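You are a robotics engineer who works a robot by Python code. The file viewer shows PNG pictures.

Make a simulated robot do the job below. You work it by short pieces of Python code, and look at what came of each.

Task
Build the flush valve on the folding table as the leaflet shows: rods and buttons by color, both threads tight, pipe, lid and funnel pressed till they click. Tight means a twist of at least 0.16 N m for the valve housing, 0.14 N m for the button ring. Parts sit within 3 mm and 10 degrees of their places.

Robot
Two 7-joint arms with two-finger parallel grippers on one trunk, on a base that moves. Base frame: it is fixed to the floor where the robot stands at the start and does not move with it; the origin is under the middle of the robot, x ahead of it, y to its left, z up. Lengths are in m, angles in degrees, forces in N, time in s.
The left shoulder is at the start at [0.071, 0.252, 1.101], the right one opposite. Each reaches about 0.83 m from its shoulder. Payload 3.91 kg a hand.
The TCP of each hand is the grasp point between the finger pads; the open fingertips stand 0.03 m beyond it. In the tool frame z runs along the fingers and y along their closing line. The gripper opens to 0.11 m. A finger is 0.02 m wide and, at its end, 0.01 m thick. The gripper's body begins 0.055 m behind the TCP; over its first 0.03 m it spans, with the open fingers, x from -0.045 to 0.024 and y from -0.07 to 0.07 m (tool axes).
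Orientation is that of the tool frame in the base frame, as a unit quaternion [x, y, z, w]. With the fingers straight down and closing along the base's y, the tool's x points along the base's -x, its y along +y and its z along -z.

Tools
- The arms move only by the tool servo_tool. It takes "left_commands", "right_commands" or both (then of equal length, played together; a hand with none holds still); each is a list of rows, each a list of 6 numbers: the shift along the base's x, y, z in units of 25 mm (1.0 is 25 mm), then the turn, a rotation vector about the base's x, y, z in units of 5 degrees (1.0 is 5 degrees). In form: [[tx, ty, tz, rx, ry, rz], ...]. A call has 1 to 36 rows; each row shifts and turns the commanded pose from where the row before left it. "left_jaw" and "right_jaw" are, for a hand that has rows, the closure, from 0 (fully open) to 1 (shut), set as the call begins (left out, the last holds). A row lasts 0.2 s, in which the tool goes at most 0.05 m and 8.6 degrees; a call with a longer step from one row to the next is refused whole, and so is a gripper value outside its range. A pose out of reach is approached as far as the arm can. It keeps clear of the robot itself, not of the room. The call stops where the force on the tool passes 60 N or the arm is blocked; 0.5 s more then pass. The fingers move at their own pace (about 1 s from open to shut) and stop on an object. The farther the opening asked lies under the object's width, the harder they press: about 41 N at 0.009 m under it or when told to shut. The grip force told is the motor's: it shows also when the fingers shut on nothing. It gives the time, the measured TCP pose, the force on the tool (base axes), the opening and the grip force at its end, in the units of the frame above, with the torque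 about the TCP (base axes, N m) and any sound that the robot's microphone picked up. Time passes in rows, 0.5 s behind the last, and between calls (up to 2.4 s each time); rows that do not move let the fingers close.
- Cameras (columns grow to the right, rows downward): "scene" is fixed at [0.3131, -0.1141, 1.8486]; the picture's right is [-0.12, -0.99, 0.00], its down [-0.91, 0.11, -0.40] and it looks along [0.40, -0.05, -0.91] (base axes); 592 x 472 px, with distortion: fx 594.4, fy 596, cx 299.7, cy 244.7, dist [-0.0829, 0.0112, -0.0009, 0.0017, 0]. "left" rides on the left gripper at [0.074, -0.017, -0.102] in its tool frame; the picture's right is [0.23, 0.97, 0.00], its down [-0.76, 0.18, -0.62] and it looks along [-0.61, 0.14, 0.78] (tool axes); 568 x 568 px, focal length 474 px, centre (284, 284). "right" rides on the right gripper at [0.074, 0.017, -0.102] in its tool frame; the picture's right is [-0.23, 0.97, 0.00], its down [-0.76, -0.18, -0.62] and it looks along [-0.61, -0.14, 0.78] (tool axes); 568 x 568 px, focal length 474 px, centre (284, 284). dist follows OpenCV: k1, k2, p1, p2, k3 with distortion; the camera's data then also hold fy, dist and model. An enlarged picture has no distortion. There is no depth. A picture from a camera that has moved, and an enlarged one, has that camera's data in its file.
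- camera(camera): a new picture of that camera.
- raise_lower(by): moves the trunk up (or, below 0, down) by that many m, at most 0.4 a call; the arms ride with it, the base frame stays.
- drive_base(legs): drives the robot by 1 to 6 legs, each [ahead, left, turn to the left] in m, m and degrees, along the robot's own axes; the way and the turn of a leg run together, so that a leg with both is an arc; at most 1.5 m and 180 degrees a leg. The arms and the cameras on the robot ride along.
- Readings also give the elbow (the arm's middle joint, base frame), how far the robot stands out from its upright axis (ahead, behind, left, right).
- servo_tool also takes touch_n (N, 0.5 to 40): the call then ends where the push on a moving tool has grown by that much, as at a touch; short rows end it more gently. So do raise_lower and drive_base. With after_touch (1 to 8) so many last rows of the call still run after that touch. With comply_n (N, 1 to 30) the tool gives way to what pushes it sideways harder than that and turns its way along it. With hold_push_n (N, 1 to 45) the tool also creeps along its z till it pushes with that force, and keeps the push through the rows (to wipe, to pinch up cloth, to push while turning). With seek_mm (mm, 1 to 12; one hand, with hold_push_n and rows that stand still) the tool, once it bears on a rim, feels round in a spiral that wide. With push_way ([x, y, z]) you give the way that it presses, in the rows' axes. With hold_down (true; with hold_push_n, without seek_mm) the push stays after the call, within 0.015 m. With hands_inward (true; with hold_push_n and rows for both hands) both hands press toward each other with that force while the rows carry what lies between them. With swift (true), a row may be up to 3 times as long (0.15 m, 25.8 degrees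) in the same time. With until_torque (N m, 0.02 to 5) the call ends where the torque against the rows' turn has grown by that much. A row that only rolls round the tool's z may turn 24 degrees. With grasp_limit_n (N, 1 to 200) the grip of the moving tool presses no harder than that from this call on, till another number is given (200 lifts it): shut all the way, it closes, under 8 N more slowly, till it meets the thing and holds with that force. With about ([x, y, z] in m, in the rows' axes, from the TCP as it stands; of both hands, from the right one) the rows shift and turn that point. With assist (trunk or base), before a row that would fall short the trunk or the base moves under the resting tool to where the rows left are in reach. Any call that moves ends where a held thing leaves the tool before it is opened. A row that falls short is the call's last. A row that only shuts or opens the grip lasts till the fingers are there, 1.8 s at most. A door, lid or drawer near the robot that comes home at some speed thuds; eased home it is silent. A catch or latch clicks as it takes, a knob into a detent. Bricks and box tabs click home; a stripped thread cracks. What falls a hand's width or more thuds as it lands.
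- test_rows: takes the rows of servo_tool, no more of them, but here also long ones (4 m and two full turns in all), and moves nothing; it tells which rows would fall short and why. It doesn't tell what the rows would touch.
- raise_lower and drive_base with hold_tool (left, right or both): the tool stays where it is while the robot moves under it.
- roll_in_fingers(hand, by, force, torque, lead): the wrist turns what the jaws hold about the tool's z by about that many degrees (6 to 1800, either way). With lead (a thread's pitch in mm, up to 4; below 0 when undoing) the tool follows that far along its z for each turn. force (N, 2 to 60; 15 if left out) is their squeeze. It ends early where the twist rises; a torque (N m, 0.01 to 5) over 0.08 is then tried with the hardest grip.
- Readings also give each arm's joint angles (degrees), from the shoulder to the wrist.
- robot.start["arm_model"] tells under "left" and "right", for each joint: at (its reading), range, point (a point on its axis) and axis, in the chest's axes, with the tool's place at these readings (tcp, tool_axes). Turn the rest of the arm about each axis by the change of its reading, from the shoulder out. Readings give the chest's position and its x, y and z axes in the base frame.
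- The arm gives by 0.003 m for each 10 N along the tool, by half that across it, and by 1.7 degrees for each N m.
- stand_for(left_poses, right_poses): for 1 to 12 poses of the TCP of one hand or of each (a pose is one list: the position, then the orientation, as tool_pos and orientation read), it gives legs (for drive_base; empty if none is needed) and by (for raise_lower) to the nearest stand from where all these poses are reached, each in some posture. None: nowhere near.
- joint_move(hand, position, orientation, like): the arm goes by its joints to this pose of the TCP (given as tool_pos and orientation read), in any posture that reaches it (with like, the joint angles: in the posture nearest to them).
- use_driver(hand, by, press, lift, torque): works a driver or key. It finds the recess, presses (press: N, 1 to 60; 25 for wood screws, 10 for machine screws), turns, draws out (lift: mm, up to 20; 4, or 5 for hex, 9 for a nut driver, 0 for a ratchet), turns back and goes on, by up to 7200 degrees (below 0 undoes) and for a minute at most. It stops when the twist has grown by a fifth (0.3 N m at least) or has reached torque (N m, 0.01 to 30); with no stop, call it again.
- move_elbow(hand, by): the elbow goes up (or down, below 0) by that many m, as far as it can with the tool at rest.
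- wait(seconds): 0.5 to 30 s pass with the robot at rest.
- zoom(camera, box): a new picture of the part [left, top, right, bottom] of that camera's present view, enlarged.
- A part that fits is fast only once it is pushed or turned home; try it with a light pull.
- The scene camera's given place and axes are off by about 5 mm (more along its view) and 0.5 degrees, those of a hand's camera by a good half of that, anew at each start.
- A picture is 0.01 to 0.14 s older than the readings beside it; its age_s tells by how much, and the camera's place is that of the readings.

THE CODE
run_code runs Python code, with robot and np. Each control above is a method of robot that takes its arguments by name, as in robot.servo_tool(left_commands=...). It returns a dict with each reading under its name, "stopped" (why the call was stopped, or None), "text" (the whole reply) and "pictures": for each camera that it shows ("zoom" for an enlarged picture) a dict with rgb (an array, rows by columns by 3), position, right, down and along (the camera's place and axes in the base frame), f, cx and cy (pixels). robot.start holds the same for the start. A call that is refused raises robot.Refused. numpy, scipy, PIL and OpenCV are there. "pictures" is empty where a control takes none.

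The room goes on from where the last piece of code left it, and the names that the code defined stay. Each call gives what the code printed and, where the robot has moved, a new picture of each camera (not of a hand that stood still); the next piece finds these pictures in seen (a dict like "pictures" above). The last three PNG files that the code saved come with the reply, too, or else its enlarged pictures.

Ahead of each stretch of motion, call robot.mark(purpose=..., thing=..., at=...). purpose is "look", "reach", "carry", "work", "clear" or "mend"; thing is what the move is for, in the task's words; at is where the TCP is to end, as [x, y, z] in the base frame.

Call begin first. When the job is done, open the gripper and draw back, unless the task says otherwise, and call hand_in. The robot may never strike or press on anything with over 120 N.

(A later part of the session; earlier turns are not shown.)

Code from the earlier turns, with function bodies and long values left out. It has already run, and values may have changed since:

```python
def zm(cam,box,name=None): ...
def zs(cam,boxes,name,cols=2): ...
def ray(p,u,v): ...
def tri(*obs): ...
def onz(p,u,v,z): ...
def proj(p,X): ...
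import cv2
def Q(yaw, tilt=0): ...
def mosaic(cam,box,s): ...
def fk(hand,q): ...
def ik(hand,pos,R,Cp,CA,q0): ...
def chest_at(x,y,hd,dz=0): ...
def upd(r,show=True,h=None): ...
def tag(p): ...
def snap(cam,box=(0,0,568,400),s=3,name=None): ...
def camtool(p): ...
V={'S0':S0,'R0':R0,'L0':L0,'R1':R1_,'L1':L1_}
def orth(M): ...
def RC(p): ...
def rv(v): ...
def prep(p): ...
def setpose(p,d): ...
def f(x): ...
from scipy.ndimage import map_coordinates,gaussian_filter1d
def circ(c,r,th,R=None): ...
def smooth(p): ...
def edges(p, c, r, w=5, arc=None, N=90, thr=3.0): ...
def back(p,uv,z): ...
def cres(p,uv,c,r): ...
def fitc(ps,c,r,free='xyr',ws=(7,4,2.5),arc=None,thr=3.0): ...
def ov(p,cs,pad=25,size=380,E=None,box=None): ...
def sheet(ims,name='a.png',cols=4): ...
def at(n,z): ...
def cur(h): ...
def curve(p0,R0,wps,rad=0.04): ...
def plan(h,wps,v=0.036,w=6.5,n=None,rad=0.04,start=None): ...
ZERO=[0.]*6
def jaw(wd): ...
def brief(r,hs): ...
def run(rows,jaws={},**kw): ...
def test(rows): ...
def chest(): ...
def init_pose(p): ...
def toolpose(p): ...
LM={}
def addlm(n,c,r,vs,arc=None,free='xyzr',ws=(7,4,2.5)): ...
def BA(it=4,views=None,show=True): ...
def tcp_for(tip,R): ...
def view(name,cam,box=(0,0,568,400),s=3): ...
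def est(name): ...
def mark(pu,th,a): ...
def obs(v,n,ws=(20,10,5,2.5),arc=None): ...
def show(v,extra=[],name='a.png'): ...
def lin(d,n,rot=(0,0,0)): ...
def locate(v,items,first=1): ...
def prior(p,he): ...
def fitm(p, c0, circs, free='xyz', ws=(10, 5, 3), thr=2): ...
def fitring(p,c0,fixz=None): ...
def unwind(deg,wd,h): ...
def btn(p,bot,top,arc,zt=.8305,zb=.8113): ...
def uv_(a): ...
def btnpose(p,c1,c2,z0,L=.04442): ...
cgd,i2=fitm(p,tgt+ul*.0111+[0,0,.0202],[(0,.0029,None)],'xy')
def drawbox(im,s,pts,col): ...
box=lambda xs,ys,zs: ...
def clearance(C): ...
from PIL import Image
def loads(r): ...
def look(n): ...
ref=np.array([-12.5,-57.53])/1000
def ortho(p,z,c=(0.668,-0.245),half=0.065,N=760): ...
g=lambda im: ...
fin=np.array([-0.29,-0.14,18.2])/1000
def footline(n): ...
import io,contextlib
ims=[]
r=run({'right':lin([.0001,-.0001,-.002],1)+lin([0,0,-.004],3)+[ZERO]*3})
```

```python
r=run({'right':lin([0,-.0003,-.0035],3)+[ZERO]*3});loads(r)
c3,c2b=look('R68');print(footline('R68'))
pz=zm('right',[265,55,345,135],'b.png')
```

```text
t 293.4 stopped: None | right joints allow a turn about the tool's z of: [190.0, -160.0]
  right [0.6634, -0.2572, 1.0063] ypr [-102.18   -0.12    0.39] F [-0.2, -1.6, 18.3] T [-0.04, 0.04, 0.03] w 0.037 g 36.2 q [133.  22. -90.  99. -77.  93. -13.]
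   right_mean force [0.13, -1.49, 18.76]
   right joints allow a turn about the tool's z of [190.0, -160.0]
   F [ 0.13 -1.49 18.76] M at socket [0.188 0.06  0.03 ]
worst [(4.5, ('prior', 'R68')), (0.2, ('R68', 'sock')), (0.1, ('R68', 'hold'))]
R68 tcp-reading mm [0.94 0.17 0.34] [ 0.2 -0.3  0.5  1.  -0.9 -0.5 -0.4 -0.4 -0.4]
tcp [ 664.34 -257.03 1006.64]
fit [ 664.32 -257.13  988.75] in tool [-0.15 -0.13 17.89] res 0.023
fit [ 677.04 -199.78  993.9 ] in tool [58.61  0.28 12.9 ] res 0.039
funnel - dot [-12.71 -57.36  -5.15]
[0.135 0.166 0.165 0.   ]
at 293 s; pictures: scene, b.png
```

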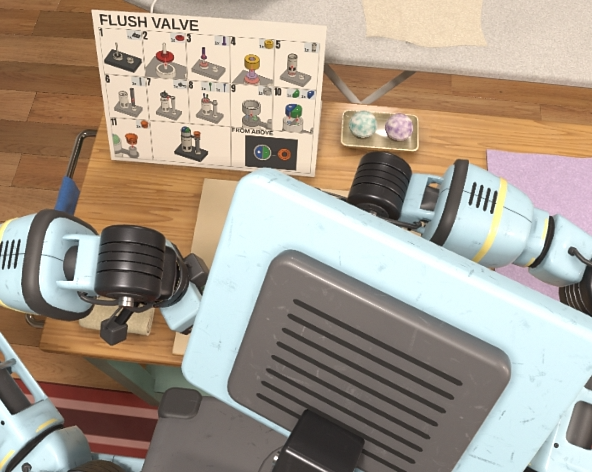

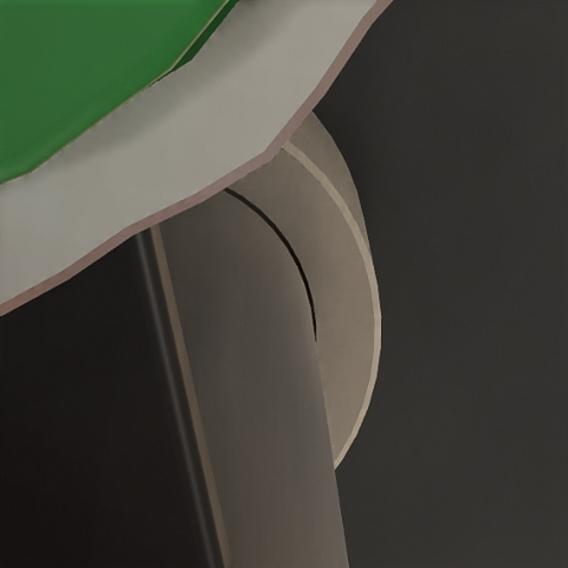

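```python
mark('mend','pipe',[0.6646,-0.2573,1.033])
r=run({'right':lin([0,.0003,.008],4)+[ZERO]*2});loads(r)
r=run({'right':lin([0,0,.006],4)+lin([0,0,.021],5)},touch_n=max(4.0,4.0+r['right_mean force'][2]));loads(r)
c3,c2b=look('R69');print(footline('R69'),'d',(ref-(c3-c2b)[:2])*1000)
pz=zm('right',[260,45,345,130],'b.png')
```

```text
t 294.7 stopped: None | right joints allow a turn about the tool's z of: [190.0, -160.0] / heard: pop
  right [0.663, -0.2571, 1.0064] ypr [-102.18   -0.11    0.23] F [0.2, 0.2, 2.1] T [-0.01, -0.14, 0.01] w 0.037 g 36.6 q [133.  22. -90.  99. -77.  93. -13.]
   right_mean force [0.39, 0.15, 2.51]
   right joints allow a turn about the tool's z of [190.0, -160.0]
   F [0.39 0.15 2.51] M at socket [-0.033 -0.08   0.01 ]
t 296.9 stopped: None | right joints allow a turn about the tool's z of: [200.0, -160.0]
  right [0.6635, -0.2576, 1.032] ypr [-102.02   -0.      0.  ] F [0.1, -0.3, 0.4] T [0.0, -0.03, 0.0] w 0.037 g 36.5 q [135.  22. -88.  97. -75.  96. -14.]
   right joints allow a turn about the tool's z of [200.0, -160.0]
   F [ 0.1 -0.3  0.4] M at socket [ 0.046 -0.015  0.   ]
worst [(5.2, ('prior', 'R69')), (1.0, ('R69', 'sock')), (0.4, ('R69', 'hold'))]
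R69 tcp-reading mm [ 0.59 -0.59  0.46] [-0.1 -0.8 -1.  -0.8  0.5 -0.6 -0.3  0.9 -0.4]
tcp [ 664.09 -258.19 1032.46]
fit [ 663.97 -258.31 1014.67] in tool [-0.15 -0.11 17.79] res 0.025
fit [ 676.83 -200.2   993.9 ] in tool [59.36  0.24 38.57] res 0.046
funnel - dot [-12.86 -58.11  20.77]
[0. 0. 0. 0.] d [0.3554 0.5799]
at 297 s; pictures: scene, right, b.png
```

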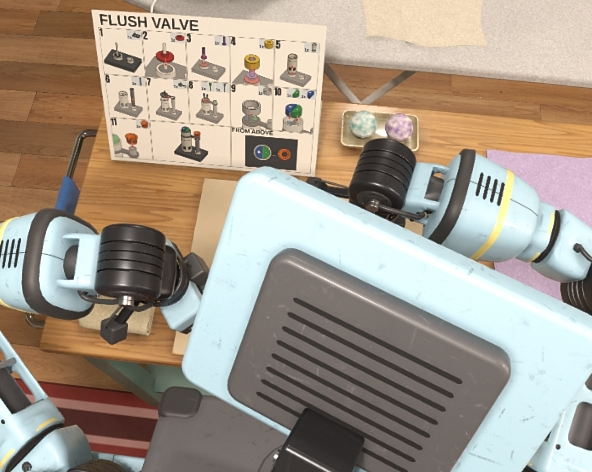

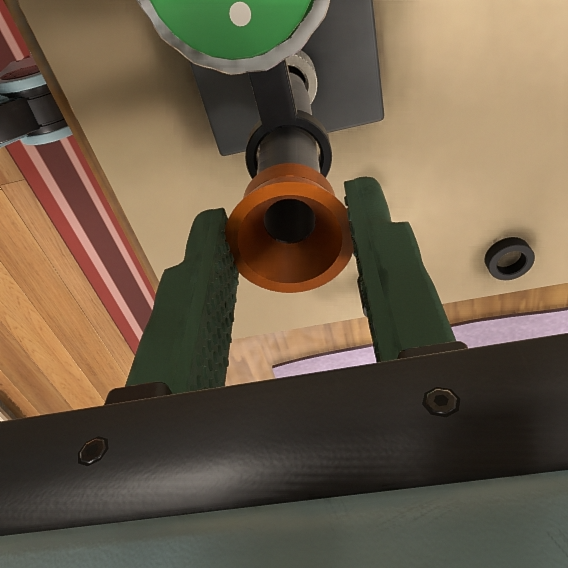

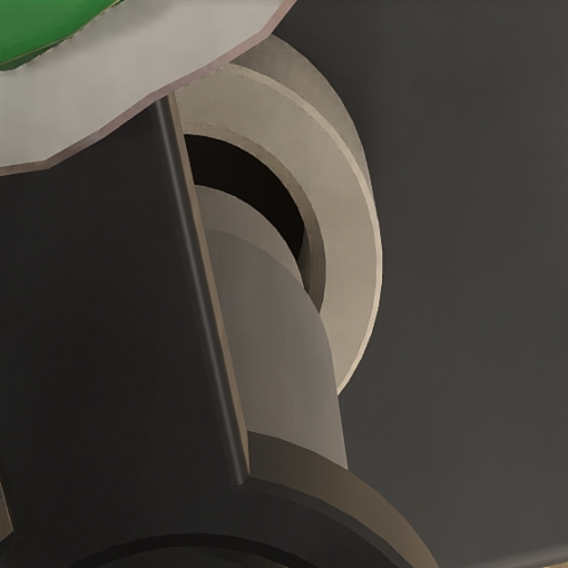

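```python
mark('mend','pipe',[0.6646,-0.2573,1.0064])
r=run({'right':lin([-.0002,.0002,-.007],2)})
c3,c2b=look('R70');d=ref-(c3-c2b)[:2];print('d',d*1000)
if np.linalg.norm(d)<0.0012:
    dz=0.9908-c3[2]
    r=run({'right':lin([d[0]*.7,d[1]*.7,-.002],1)+lin([0,0,dz+.002],5)+[ZERO]*2},touch_n=7);loads(r)
    c3,c2b=look('R71');d=ref-(c3-c2b)[:2];print('d',d*1000,footline('R71'))
pz=zm('right',[265,55,345,135],'c.png')
```

```text
t 297.8 stopped: None | right joints allow a turn about the tool's z of: [200.0, -160.0]
  right [0.6635, -0.2572, 1.0256] ypr [-102.02   -0.09    0.07] F [0.1, -0.1, -0.7] T [0.0, 0.04, -0.03] w 0.037 g 36.4 q [135.  22. -88.  98. -76.  95. -14.]
   right joints allow a turn about the tool's z of [200.0, -160.0]
worst [(6.5, ('prior', 'R70')), (1.1, ('R70', 'sock')), (0.1, ('R70', 'hold'))]
R70 tcp-reading mm [ 1.05 -0.2   0.45] [ 0.3  0.2 -1.   0.5  1.  -0.5 -0.3 -0.9  0.9]
tcp [ 664.55 -257.4  1026.05]
fit [ 664.4  -257.53 1008.17] in tool [-0.2  -0.13 17.88] res 0.026
fit [ 676.86 -200.45  993.9 ] in tool [58.2   0.05 32.27] res 0.041
funnel - dot [-12.46 -57.08  14.27]
d [-0.0435 -0.4486]
t 299.5 stopped: None | right joints allow a turn about the tool's z of: [190.0, -160.0]
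  right [0.6639, -0.2579, 1.0078] ypr [-102.02   -0.09    0.07] F [-0.2, -0.5, -0.3] T [0.01, -0.01, -0.02] w 0.037 g 36.7 q [133.  22. -89.  99. -77.  94. -13.]
   right_mean force [-0.2, 0.14, -0.3]
   right joints allow a turn about the tool's z of [190.0, -160.0]
   F [-0.2   0.14 -0.3 ] M at socket [-0.011 -0.041 -0.02 ]
worst [(4.9, ('prior', 'R71')), (1.2, ('R71', 'sock')), (0.2, ('R71', 'hold'))]
R71 tcp-reading mm [ 1.1   0.13 -0.05] [-0.5 -0.2 -0.6 -1.5  0.   0.2  0.2  0.1 -0.2]
tcp [ 665.   -257.77 1007.75]
fit [ 664.88 -257.91  989.92] in tool [-0.18 -0.12 17.83] res 0.025
fit [ 676.75 -200.4   993.9 ] in tool [58.55 -0.54 13.9 ] res 0.056
funnel - dot [-11.87 -57.51  -3.98]
d [-0.6252 -0.0206] [0.    0.013 0.119 0.001]
at 300 s; pictures: scene, right, c.png
```

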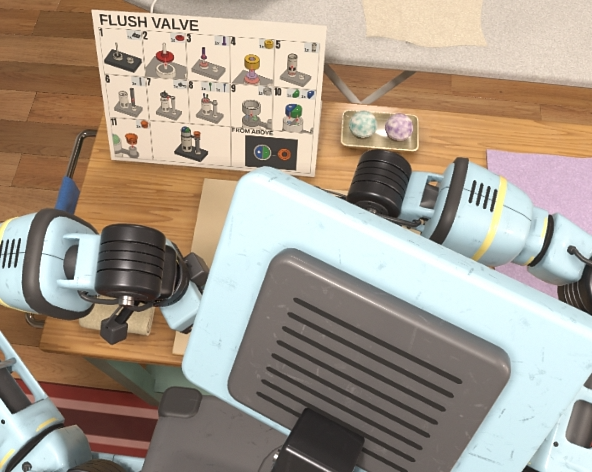

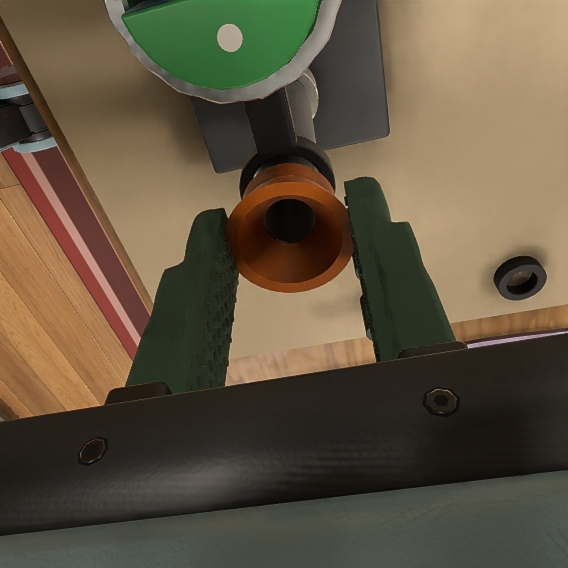

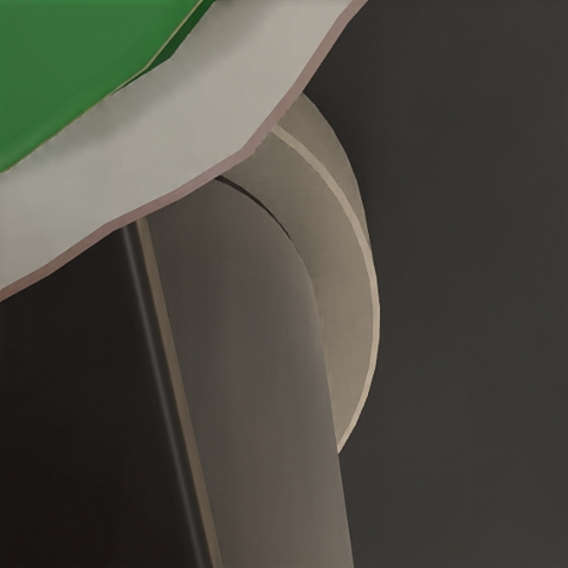

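```python
r=run({'right':lin([-.00025,-.00015,-.002],1)+lin([0,0,-.0052],3)+[ZERO]*3});F,M=loads(r)
c3,c2b=look('R72');print(footline('R72'))
if 'snap' in r['text'] and 'pop' not in r['text'] and abs(F[0])<1.0:
    mark('clear','funnel',[0.6645,-0.2573,1.001])
    r=run({'right':[ZERO]},{'right':jaw(0.064)})
    c3,c2b=look('R73');print(footline('R73'))
pz=zm('right',[265,55,345,135],'c.png')
```

```text
t 301.0 stopped: None | right joints allow a turn about the tool's z of: [190.0, -160.0] / heard: snap
  right [0.6637, -0.2571, 1.0069] ypr [-102.18   -0.2     0.31] F [-0.4, -0.3, 12.5] T [-0.03, 0.04, 0.01] w 0.037 g 36.3 q [133.  22. -89.  99. -78.  94. -13.]
   right_mean force [-0.7, -0.14, 12.07]
   right joints allow a turn about the tool's z of [190.0, -160.0]
   F [-0.7  -0.14 12.07] M at socket [-0.009 -0.067  0.01 ]
worst [(4.7, ('prior', 'R72')), (0.2, ('R72', 'hold')), (0.0, ('R72', 'sock'))]
R72 tcp-reading mm [ 0.8  -0.04  0.44] [-0.2 -0.4 -0.  -1.2 -0.3 -0.9  0.3  0.6 -0.5]
tcp [ 664.5  -257.14 1007.34]
fit [ 664.4  -257.37  989.32] in tool [-0.31 -0.16 18.02] res 0.022
fit [ 676.93 -199.85  993.9 ] in tool [58.58 -0.02 13.63] res 0.036
funnel - dot [-12.53 -57.52  -4.58]
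[0.07  0.124 0.137 0.   ]
t 302.5 stopped: None | right joints allow a turn about the tool's z of: [190.0, -160.0] / heard: pop
  right [0.6656, -0.2573, 1.0082] ypr [-102.18   -0.2     0.31] F [0.0, 0.0, 0.1] T [0.03, 0.01, -0.01] w 0.064 g 0.2 q [133.  22. -89.  99. -77.  94. -13.]
   right_mean force [-0.06, 0.04, 0.1]
   right joints allow a turn about the tool's z of [190.0, -160.0]
worst [(4.8, ('prior', 'R73')), (0.2, ('R73', 'hold')), (0.2, ('R73', 'sock'))]
R73 tcp-reading mm [-0.09  0.13  0.49] [-0.2  0.7  0.1  0.3 -1.4 -0.8 -0.  -0.6 -0.9]
tcp [ 665.51 -257.17 1008.69]
fit [ 664.86 -257.34  990.73] in tool [-0.35 -0.67 17.95] res 0.002
fit [ 677.06 -199.79  993.9 ] in tool [58.49 -0.87 14.95] res 0.035
funnel - dot [-12.2  -57.55  -3.17]
[0.    0.018 0.074 0.084]
at 303 s; pictures: scene, right, c.png
```

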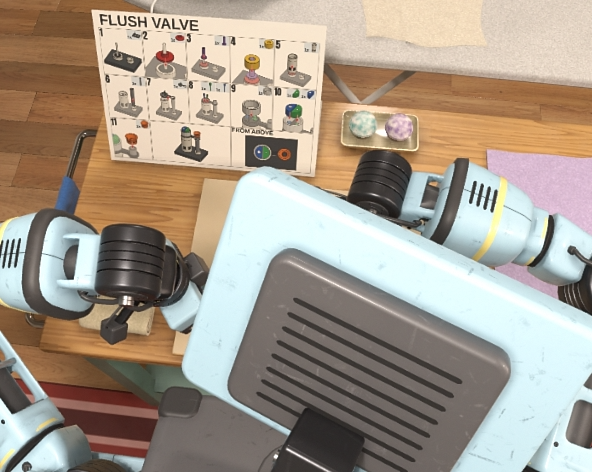

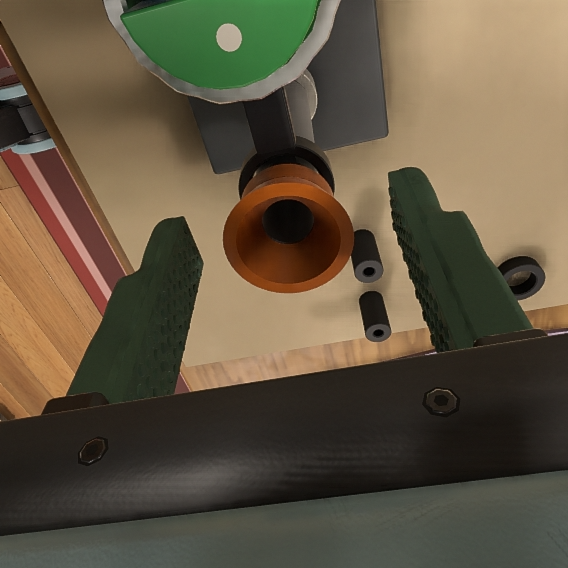

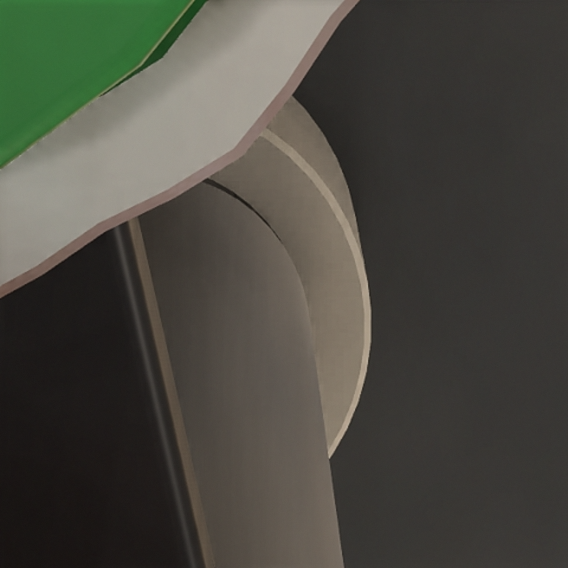

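```python
print(r['text'][-300:])
ims=[]
for n in ['R50','R72','R73']:
    p=V[n];tp,Rt=toolpose(p)
    with contextlib.redirect_stdout(io.StringIO()):
        a,_=fitm(p,tp+Rt@fin,[(0,0.020,[(-60,60),(130,240)])],'xyz',(8,4,2.5))
        t,_=fitm(p,a-[0,0,0.0122],[(0,0.0085,(-100,100))],'xy',(8,4,2.5))
    im=ortho(p,t[2],c=t[:2],half=0.0105,N=500)
    ims.append((255*np.clip(im/110.,0,1)**0.55).astype(np.uint8))
Image.fromarray(np.hstack(ims)).save('a.png')
# lid/ring/buttons: similarity between rectified pictures before and after
def reg(n0,n1):
    A=cv2.cvtColor(ortho(V[n0],0.992,c=(0.6793,-0.195),half=0.034,N=680),cv2.COLOR_RGB2GRAY).astype(np.float32)
    B=cv2.cvtColor(ortho(V[n1],0.992,c=(0.6793,-0.195),half=0.034,N=680),cv2.COLOR_RGB2GRAY).astype(np.float32)
    yy,xx=np.mgrid[:680,:680];m=(np.hypot(xx-340,yy-281)<305)&(cv2.erode(((A>0)&(B>0)).astype(np.uint8),np.ones((25,25)))>0)
    gr=lambda I:np.hypot(*np.gradient(cv2.GaussianBlur(np.log(I+20),(0,0),2)))
    W=np.eye(2,3,dtype=np.float32)
    cc,W=cv2.findTransformECC(gr(A),gr(B),W,cv2.MOTION_AFFINE,(3,200,1e-6),m.astype(np.uint8),5)
    print(n0,n1,'cc',round(cc,3),'dz mm',round((W[0,0]-1)*116,2),'rot',round(np.degrees(W[1,0]),2),'shift mm',((W@[340,400,1]-[340,400])*.1).round(2))
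for n in ['R55','R60','R65','R68','R72','R73']: reg('R50',n)
pz=zm('left',[200,240,320,360],'b.png')
```

```text
l's z of: [190.0, -160.0]
trunk travel left (down, up): [-0.362, 0.152]
robot x, y, heading: [0.2141, -0.0985, -12.7]
stands out: [0.535, 0.303, 0.57, 0.407]
chest position: [0.2624, -0.1095, 1.109]
chest axes: [[0.8456, -0.1909, -0.4985], [0.2202, 0.9755, 0.0], [0.4863, -0.1098, 0.8669]]
heard: pop
R50 R55 cc 0.972 dz mm 0.82 rot 0.48 shift mm [-0.39  0.02]
R50 R60 cc 0.984 dz mm -0.04 rot 0.3 shift mm [-0.33  0.38]
R50 R65 cc 0.992 dz mm 0.13 rot 0.32 shift mm [-0.11  0.02]
R50 R68 cc 0.963 dz mm 0.26 rot 0.66 shift mm [-0.21 -0.07]
R50 R72 cc 0.976 dz mm 0.79 rot 0.38 shift mm [-0.28 -0.01]
R50 R73 cc 0.97 dz mm 1.11 rot -0.05 shift mm [-0.02 -0.1 ]
at 303 s; pictures: a.png, b.png
```

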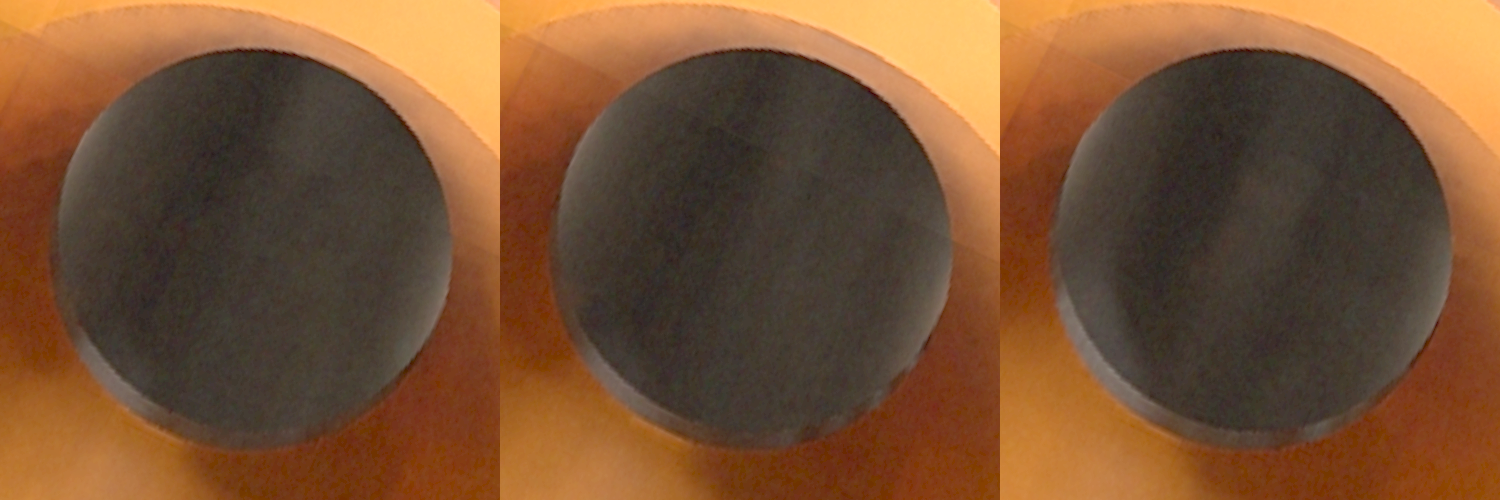

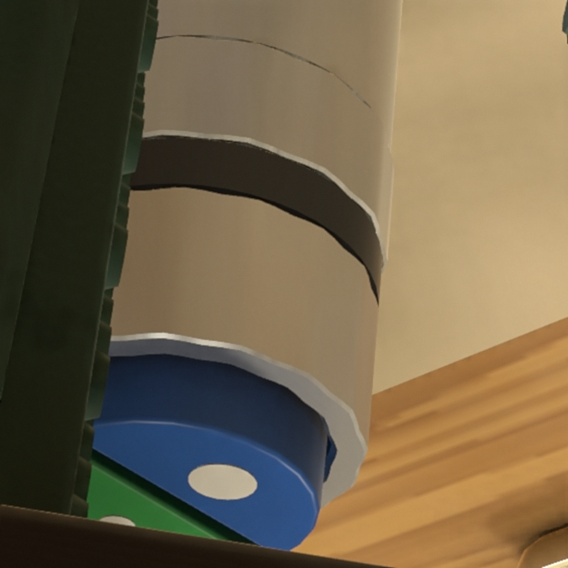

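```python
mark('mend','pipe',[0.6646,-0.2573,1.0064])
r=run({'right':[ZERO]},{'right':1.0},grasp_limit_n=16)
r=run({'right':lin([-.0003,0,.004],2)+lin([0,0,.021],5)},touch_n=4,grasp_limit_n=11);loads(r)
c3,c2b=look('R74');d=ref-(c3-c2b)[:2];print('d',d*1000)
sh=c3-[0,0,0.9888-0.8545]
sheet([ov(V['R74'],[(sh,0.012),(sh-[0,0,.0175],.0105),(LM['sock'][:3],.011)])],'a.png')
```

```text
t 304.4 stopped: None | right joints allow a turn about the tool's z of: [190.0, -160.0]
  right [0.6656, -0.2573, 1.0084] ypr [-102.18   -0.2     0.31] F [0.2, -0.2, -0.5] T [-0.03, 0.01, 0.03] w 0.0373 g 14.0 q [133.  22. -89.  99. -77.  94. -13.]
   right_mean force [0.07, 0.13, -0.17]
   right joints allow a turn about the tool's z of [190.0, -160.0]
t 305.4 stopped: stopped in row 2 (right hand): the force on the tool changed by as much as was asked; the commanded pose now lies on the row's line, as far along as the tool got | right joints allow a turn about the tool's z of: [190.0, -160.0] / stopped in row 2 (right hand): the force on the tool changed by as much as was asked; the commanded pose now lies on the row's line, as far along as the tool got
  right [0.6646, -0.2573, 1.0064] ypr [-102.18   -0.2     0.31] F [-0.4, -0.1, -0.2] T [-0.02, 0.04, 0.03] w 0.0374 g 13.8 q [133.  22. -89.  99. -78.  94. -13.]
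   right joints allow a turn about the tool's z of [190.0, -160.0]
   F [-0.4 -0.1 -0.2] M at socket [-0.005 -0.021  0.03 ]
worst [(1.3, ('prior', 'R74')), (0.2, ('R74', 'hold')), (0.1, ('R74', 'sock'))]
R74 tcp-reading mm [-0.04  0.04  0.72] [-0.4  0.2  0.2 -0.2 -0.1 -0.3 -0.1 -0.3 -0.2]
tcp [ 664.56 -257.26 1007.12]
fit [ 664.43 -257.58  988.86] in tool [-0.39 -0.15 18.26] res 0.021
fit [ 677.09 -200.05  993.9 ] in tool [58.53  0.13 13.38] res 0.05
funnel - dot [-12.66 -57.53  -5.04]
d [0.1588 0.0016]
at 305 s; pictures: scene, right, a.png
```

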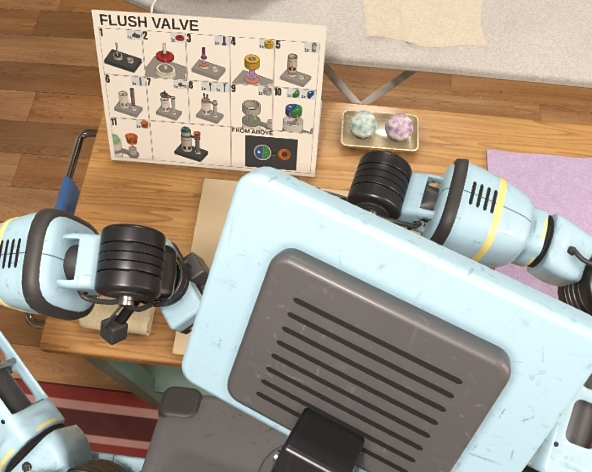

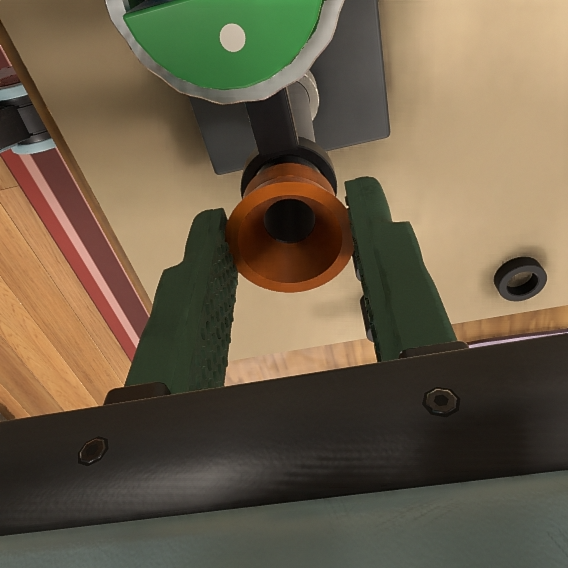

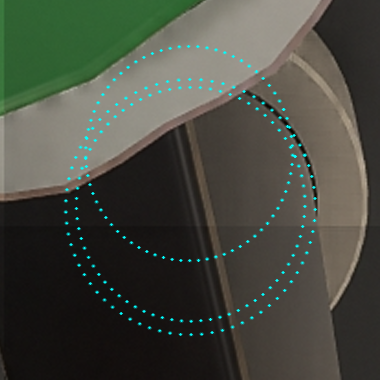

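```python
print(r['text'][-400:])
print(footline('R74'))
r=brief(robot.wait(seconds=0.5),['right']);loads(r)
c3,c2b=look('R75');print(footline('R75'))
pz=zm('right',[265,55,345,135],'b.png')
pz=zm('right',[240,170,340,270])
Image.fromarray((255*(pz['rgb']/255.)**0.45).astype(np.uint8)).save('c.png')
```

```text
up): [-0.362, 0.152]
robot x, y, heading: [0.2141, -0.0985, -12.7]
stands out: [0.534, 0.303, 0.57, 0.407]
chest position: [0.2623, -0.1096, 1.109]
chest axes: [[0.8456, -0.1909, -0.4985], [0.2202, 0.9755, 0.0], [0.4863, -0.1098, 0.8669]]
stopped in row 2 (right hand): the force on the tool changed by as much as was asked; the commanded pose now lies on the row's line, as far along as the tool got
[0.223 0.263 0.235 0.   ]
t 305.9 stopped: None | 
  right [0.6646, -0.2573, 1.0064] ypr [-102.18   -0.2     0.31] F [1.1, -0.1, -0.4] T [-0.02, 0.0, 0.01] w 0.0374 g 13.6 q [133.  22. -89.  99. -78.  94. -13.]
   right_mean force [0.03, 0.31, -0.19]
   F [ 0.03  0.31 -0.19] M at socket [-0.067  0.005  0.01 ]
worst [(1.4, ('prior', 'R75')), (0.3, ('R75', 'hold')), (0.1, ('R75', 'sock'))]
R75 tcp-reading mm [0.   0.07 0.75] [-0.4  0.1  0.3 -0.2 -0.1 -0.3 -0.1 -0.3 -0.2]
tcp [ 664.6  -257.23 1007.15]
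fit [ 664.48 -257.55  988.88] in tool [-0.4  -0.15 18.26] res 0.019
fit [ 677.08 -200.05  993.9 ] in tool [58.49  0.1  13.41] res 0.049
funnel - dot [-12.6  -57.51  -5.02]
[0.193 0.226 0.226 0.   ]
at 306 s; pictures: scene, b.png, c.png
```

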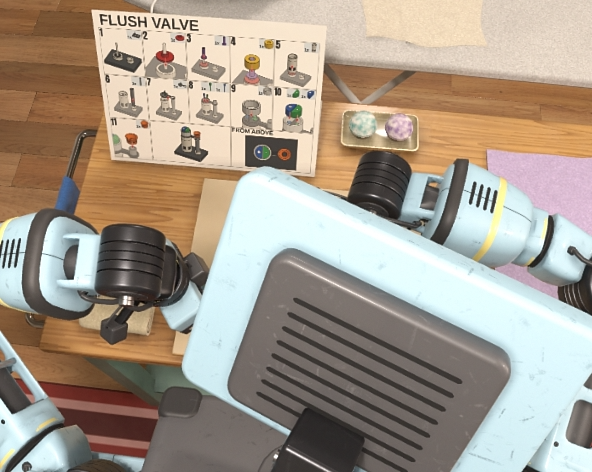

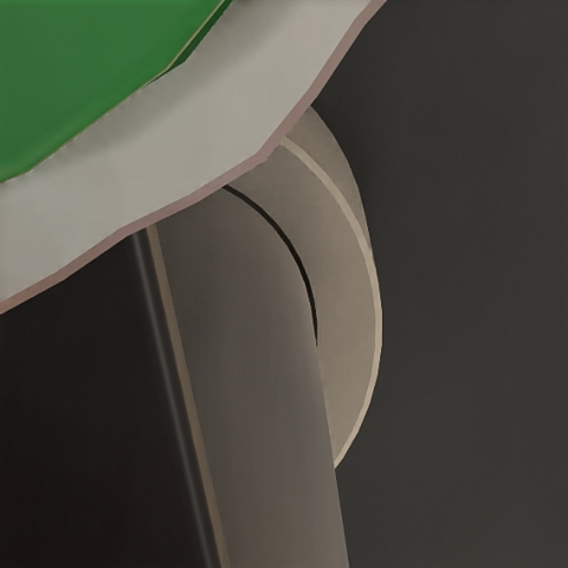

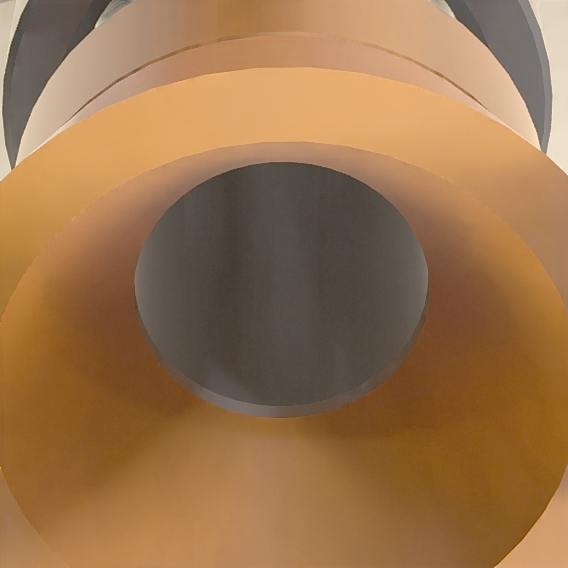

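```python
r=run({'right':lin([0,0,-.006],3)},touch_n=8,comply_n=2);loads(r)
c3,c2b=look('R76');print(footline('R76'))
pz=zm('right',[265,55,345,135],'b.png')
```

```text
t 307.1 stopped: stopped in row 3 (right hand): the force on the tool changed by as much as was asked; the commanded pose now lies on the row's line, as far along as the tool got | right joints allow a turn about the tool's z of: [190.0, -160.0] / stopped in row 3 (right hand): the force on the tool changed by as much as was asked; the commanded pose now lies on the row's line, as far along as the tool got
  right [0.6641, -0.2575, 1.0065] ypr [-102.18   -0.2     0.31] F [-0.2, -0.6, 0.9] T [0.04, -0.04, 0.0] w 0.0374 g 13.6 q [133.  22. -89.  99. -78.  94. -13.]
   right joints allow a turn about the tool's z of [190.0, -160.0]
   F [-0.2 -0.6  0.9] M at socket [ 0.132 -0.071  0.   ]
worst [(1.0, ('prior', 'R76')), (0.1, ('R76', 'hold')), (0.1, ('R76', 'sock'))]
R76 tcp-reading mm [-0.03  0.25  0.53] [-0.1 -0.1 -0.  -0.3  0.  -0.5  0.1  0.1  0.2]
tcp [ 664.07 -257.25 1007.03]
fit [ 663.98 -257.52  988.98] in tool [-0.35 -0.13 18.04] res 0.025
fit [ 677.08 -199.99  993.9 ] in tool [58.67  0.56 13.32] res 0.036
funnel - dot [-13.09 -57.54  -4.92]
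[0.402 0.454 0.398 0.022]
at 307 s; pictures: scene, b.png
```

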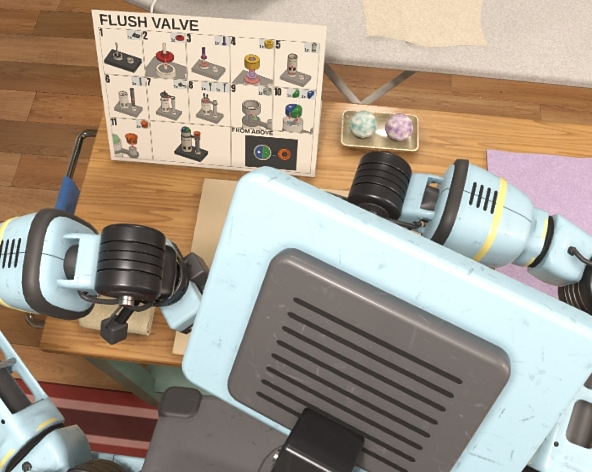

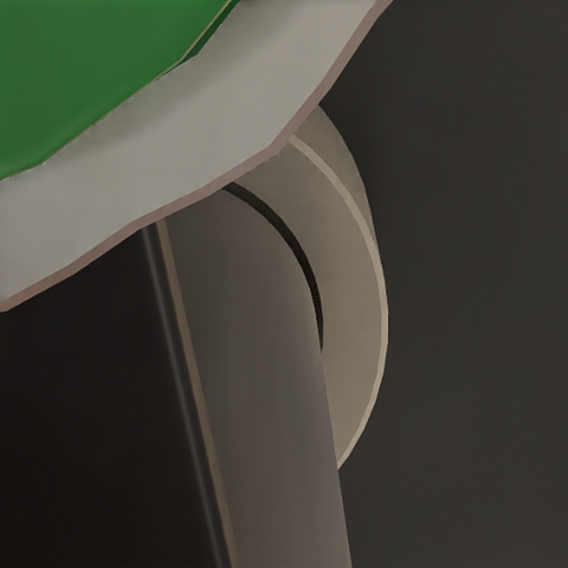

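```python
r=run({'right':lin([.0004,0,-.002],1)+lin([0,0,-.0045],3)+[ZERO]*3});F,M=loads(r)
c3,c2b=look('R77');print(footline('R77'))
pz=zm('right',[265,55,345,135],'b.png')
```

```text
t 308.6 stopped: None | right joints allow a turn about the tool's z of: [190.0, -160.0] / heard: snap
  right [0.665, -0.257, 1.0059] ypr [-102.02   -0.28    0.38] F [-2.0, -0.9, 11.9] T [0.01, 0.01, 0.05] w 0.0374 g 13.4 q [132.  22. -89.  99. -78.  94. -13.]
   right_mean force [-1.91, -1.03, 11.44]
   right joints allow a turn about the tool's z of [190.0, -160.0]
   F [-1.91 -1.03 11.44] M at socket [ 0.168 -0.282  0.05 ]
worst [(3.8, ('prior', 'R77')), (0.1, ('R77', 'hold')), (0.1, ('R77', 'sock'))]
R77 tcp-reading mm [-0.14  0.02  0.79] [-0.6  0.2 -0.4 -0.4  0.5 -1.   0.6 -0.1  0.6]
tcp [ 664.86 -256.98 1006.69]
fit [ 664.78 -257.26  989.45] in tool [-0.35 -0.13 17.24] res 0.025
fit [ 677.24 -199.92  993.9 ] in tool [58.34  0.1  13.02] res 0.039
funnel - dot [-12.45 -57.34  -4.45]
[0.07  0.104 0.153 0.   ]
at 309 s; pictures: scene, b.png
```

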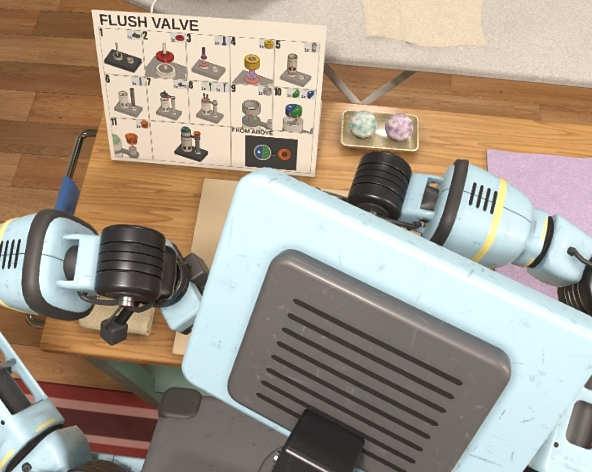

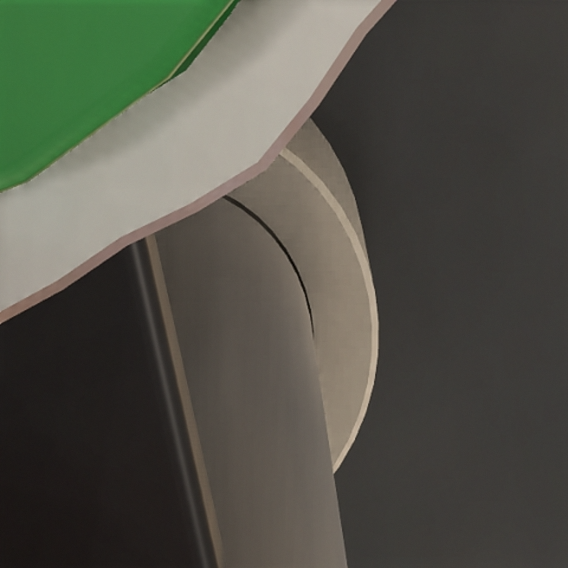

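```python
mark('clear','funnel',[0.6646,-0.2573,1.001])
r=run({'right':[ZERO]*4},grasp_limit_n=1);F,M=loads(r)
p=view('R78','right');locate('R78',['hold',('sock',(-110,-60))],1);print(footline('R78'),est('R78')[0])
pz=zm('right',[265,55,345,135],'b.png')
```

```text
t 309.5 stopped: None | right joints allow a turn about the tool's z of: [190.0, -160.0]
  right [0.6642, -0.2566, 1.0026] ypr [-101.86   -0.37    0.45] F [0.7, 0.4, 3.3] T [0.01, -0.03, 0.0] w 0.0379 g 3.5 q [132.  22. -89.  99. -78.  93. -13.]
   right_mean force [-0.87, -0.6, 6.06]
   right joints allow a turn about the tool's z of [190.0, -160.0]
   F [-0.87 -0.6   6.06] M at socket [ 0.102 -0.163  0.   ]
worst [(4.2, ('prior', 'R78')), (0.5, ('R78', 'hold')), (0.3, ('R78', 'sock'))]
R78 tcp-reading mm [ 0.2  -0.59 -0.27] [-0.4 -0.4  0.1 -0.1  1.1  1.4 -0.1 -0.   0.3]
[0.078 0.109 0.111 0.   ] [ 0.6644 -0.2572  1.0023]
at 310 s; pictures: scene, right, b.png
```

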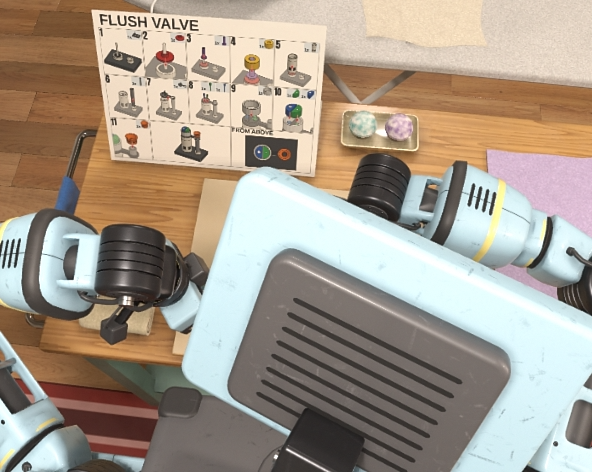

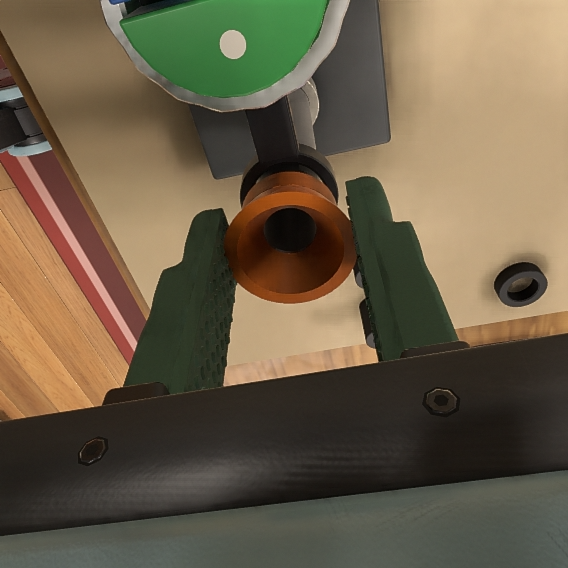

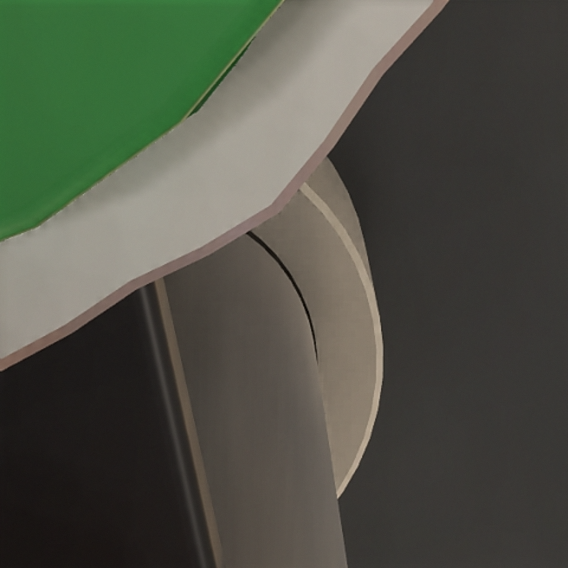

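```python
r=run({'right':[ZERO]*5});F,M=loads(r)
```

```text
t 310.6 stopped: None | right joints allow a turn about the tool's z of: [190.0, -160.0]
  right [0.6642, -0.2566, 1.0024] ypr [-101.86   -0.37    0.45] F [0.0, -0.2, 3.3] T [-0.02, -0.02, 0.02] w 0.0377 g 3.1 q [132.  22. -89.  99. -78.  93. -13.]
   right_mean force [0.06, -0.12, 3.2]
   right joints allow a turn about the tool's z of [190.0, -160.0]
   F [ 0.06 -0.12  3.2 ] M at socket [-0.002 -0.011  0.02 ]
at 311 s; pictures: scene
```

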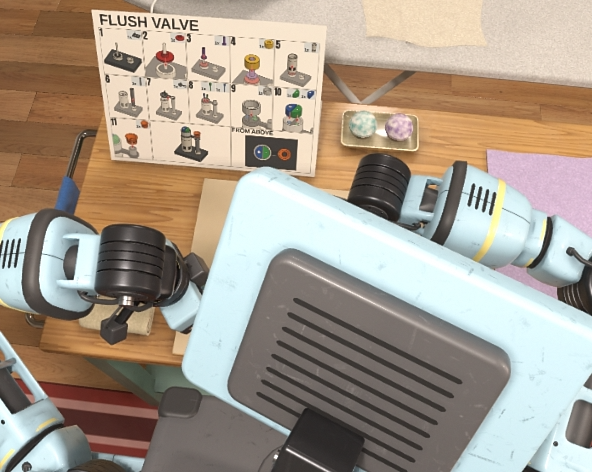

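```python
r=run({'right':[ZERO]},{'right':jaw(0.064)});F,M=loads(r)
p=view('R79','right');locate('R79',['bh','gh',('sock',(-110,-60))],2);print(footline('R79'),est('R79')[0])
a,_=fitm(p,np.array([.6645,-.2574,.9889]),[(0,0.020,None)],'xyz',(8,4,2.5));b,_=fitm(p,cgd,[(0,0.0029,None)],'xy',(10,5,2.5));print('funnel - dot',((a-b)*1000).round(2))
pz=zm('right',[265,55,345,135],'b.png')
```

```text
t 311.4 stopped: None | right joints allow a turn about the tool's z of: [190.0, -160.0]
  right [0.665, -0.257, 1.0008] ypr [-101.86   -0.28    0.38] F [-0.2, -0.5, -0.8] T [-0.02, -0.01, 0.01] w 0.0639 g 0.1 q [132.  22. -89.  99. -78.  93. -13.]
   right_mean force [-0.1, 0.18, 0.75]
   right joints allow a turn about the tool's z of [190.0, -160.0]
   F [-0.1   0.18  0.75] M at socket [-0.048 -0.025  0.01 ]
worst [(2.6, ('prior', 'R79')), (0.3, ('R79', 'sock')), (0.1, ('R79', 'bh')), (0.1, ('R79', 'gh'))]
R79 tcp-reading mm [ 0.59 -0.27 -0.01] [-0.2  0.2  0.2  0.1  1.2 -0.   0.2 -0.5  0.3]
[0.096 0.162 0.06  0.   ] [ 0.6656 -0.2573  1.0008]
fit [ 664.43 -258.03  988.77] in tool [-1.03 -1.06 12.01] res 0.004
fit [ 677.11 -200.41  993.9 ] in tool [57.98 -0.43  7.16] res 0.053
funnel - dot [-12.68 -57.62  -5.13]
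at 311 s; pictures: scene, right, b.png
```

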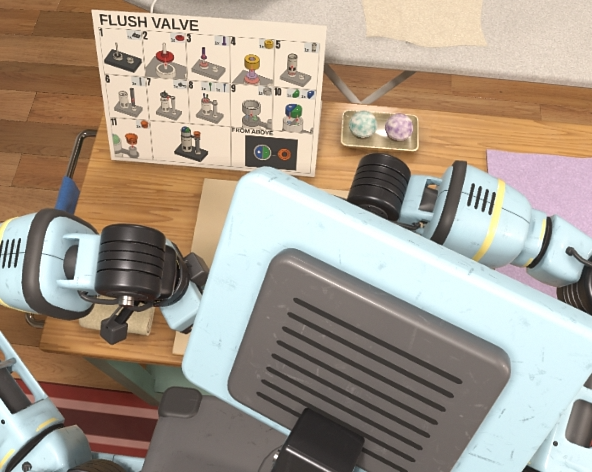

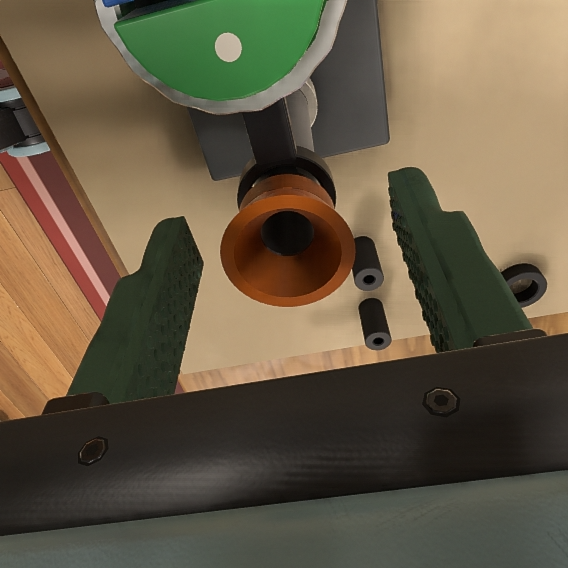

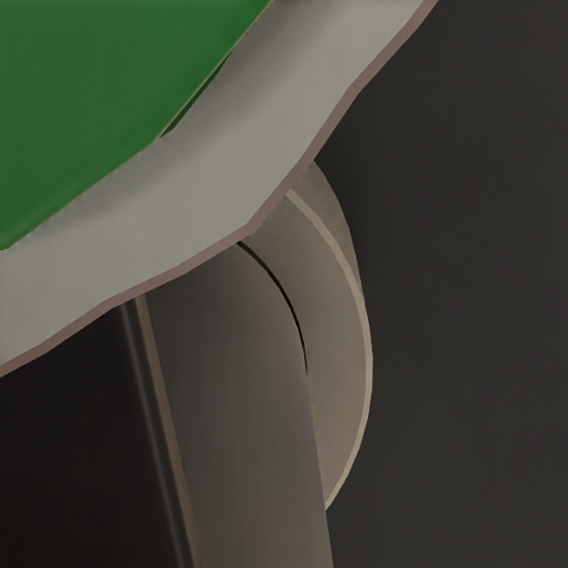

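```python
p0,R0=cur('right')
gl=np.array([0.671,-0.228,1.135])
rows=plan('right',[(p0+[0,0,0.07],R0),(gl,R0)],v=0.03,rad=0.03)
test({'right':rows})
mark('clear','funnel',gl)
r=run({'right':rows,'left':[ZERO]*len(rows)},{'right':jaw(0.09),'left':jaw(0.09)},grasp_limit_n=200)
p=view('R80','right');Image.fromarray(p['rgb']).save('a.png')
pz=zm('left',[130,95,400,365],'b.png')
```

```text
every row is in reach
t 313.3 stopped: None | left joints allow a turn about the tool's z of: [30.0, -320.0] / right joints allow a turn about the tool's z of: [200.0, -160.0]
  right [0.6712, -0.2284, 1.1335] ypr [-101.86   -0.37    0.45] F [0.1, 0.1, -0.3] T [0.01, -0.01, 0.03] w 0.0898 g 0.0 q [146.  14. -86.  84. -66. 102. -17.]
   right joints allow a turn about the tool's z of [200.0, -160.0]
  left [0.5889, -0.01, 1.0785] ypr [-65.04  15.14  -0.02] F [0.0, 0.9, -0.1] T [-0.03, 0.01, 0.02] w 0.0902 g 0.1 q [ 132.   52.  -67.  135.  -69.   95. -145.]
   left joints allow a turn about the tool's z of [30.0, -320.0]
at 313 s; pictures: scene, right, left, a.png, b.png
```

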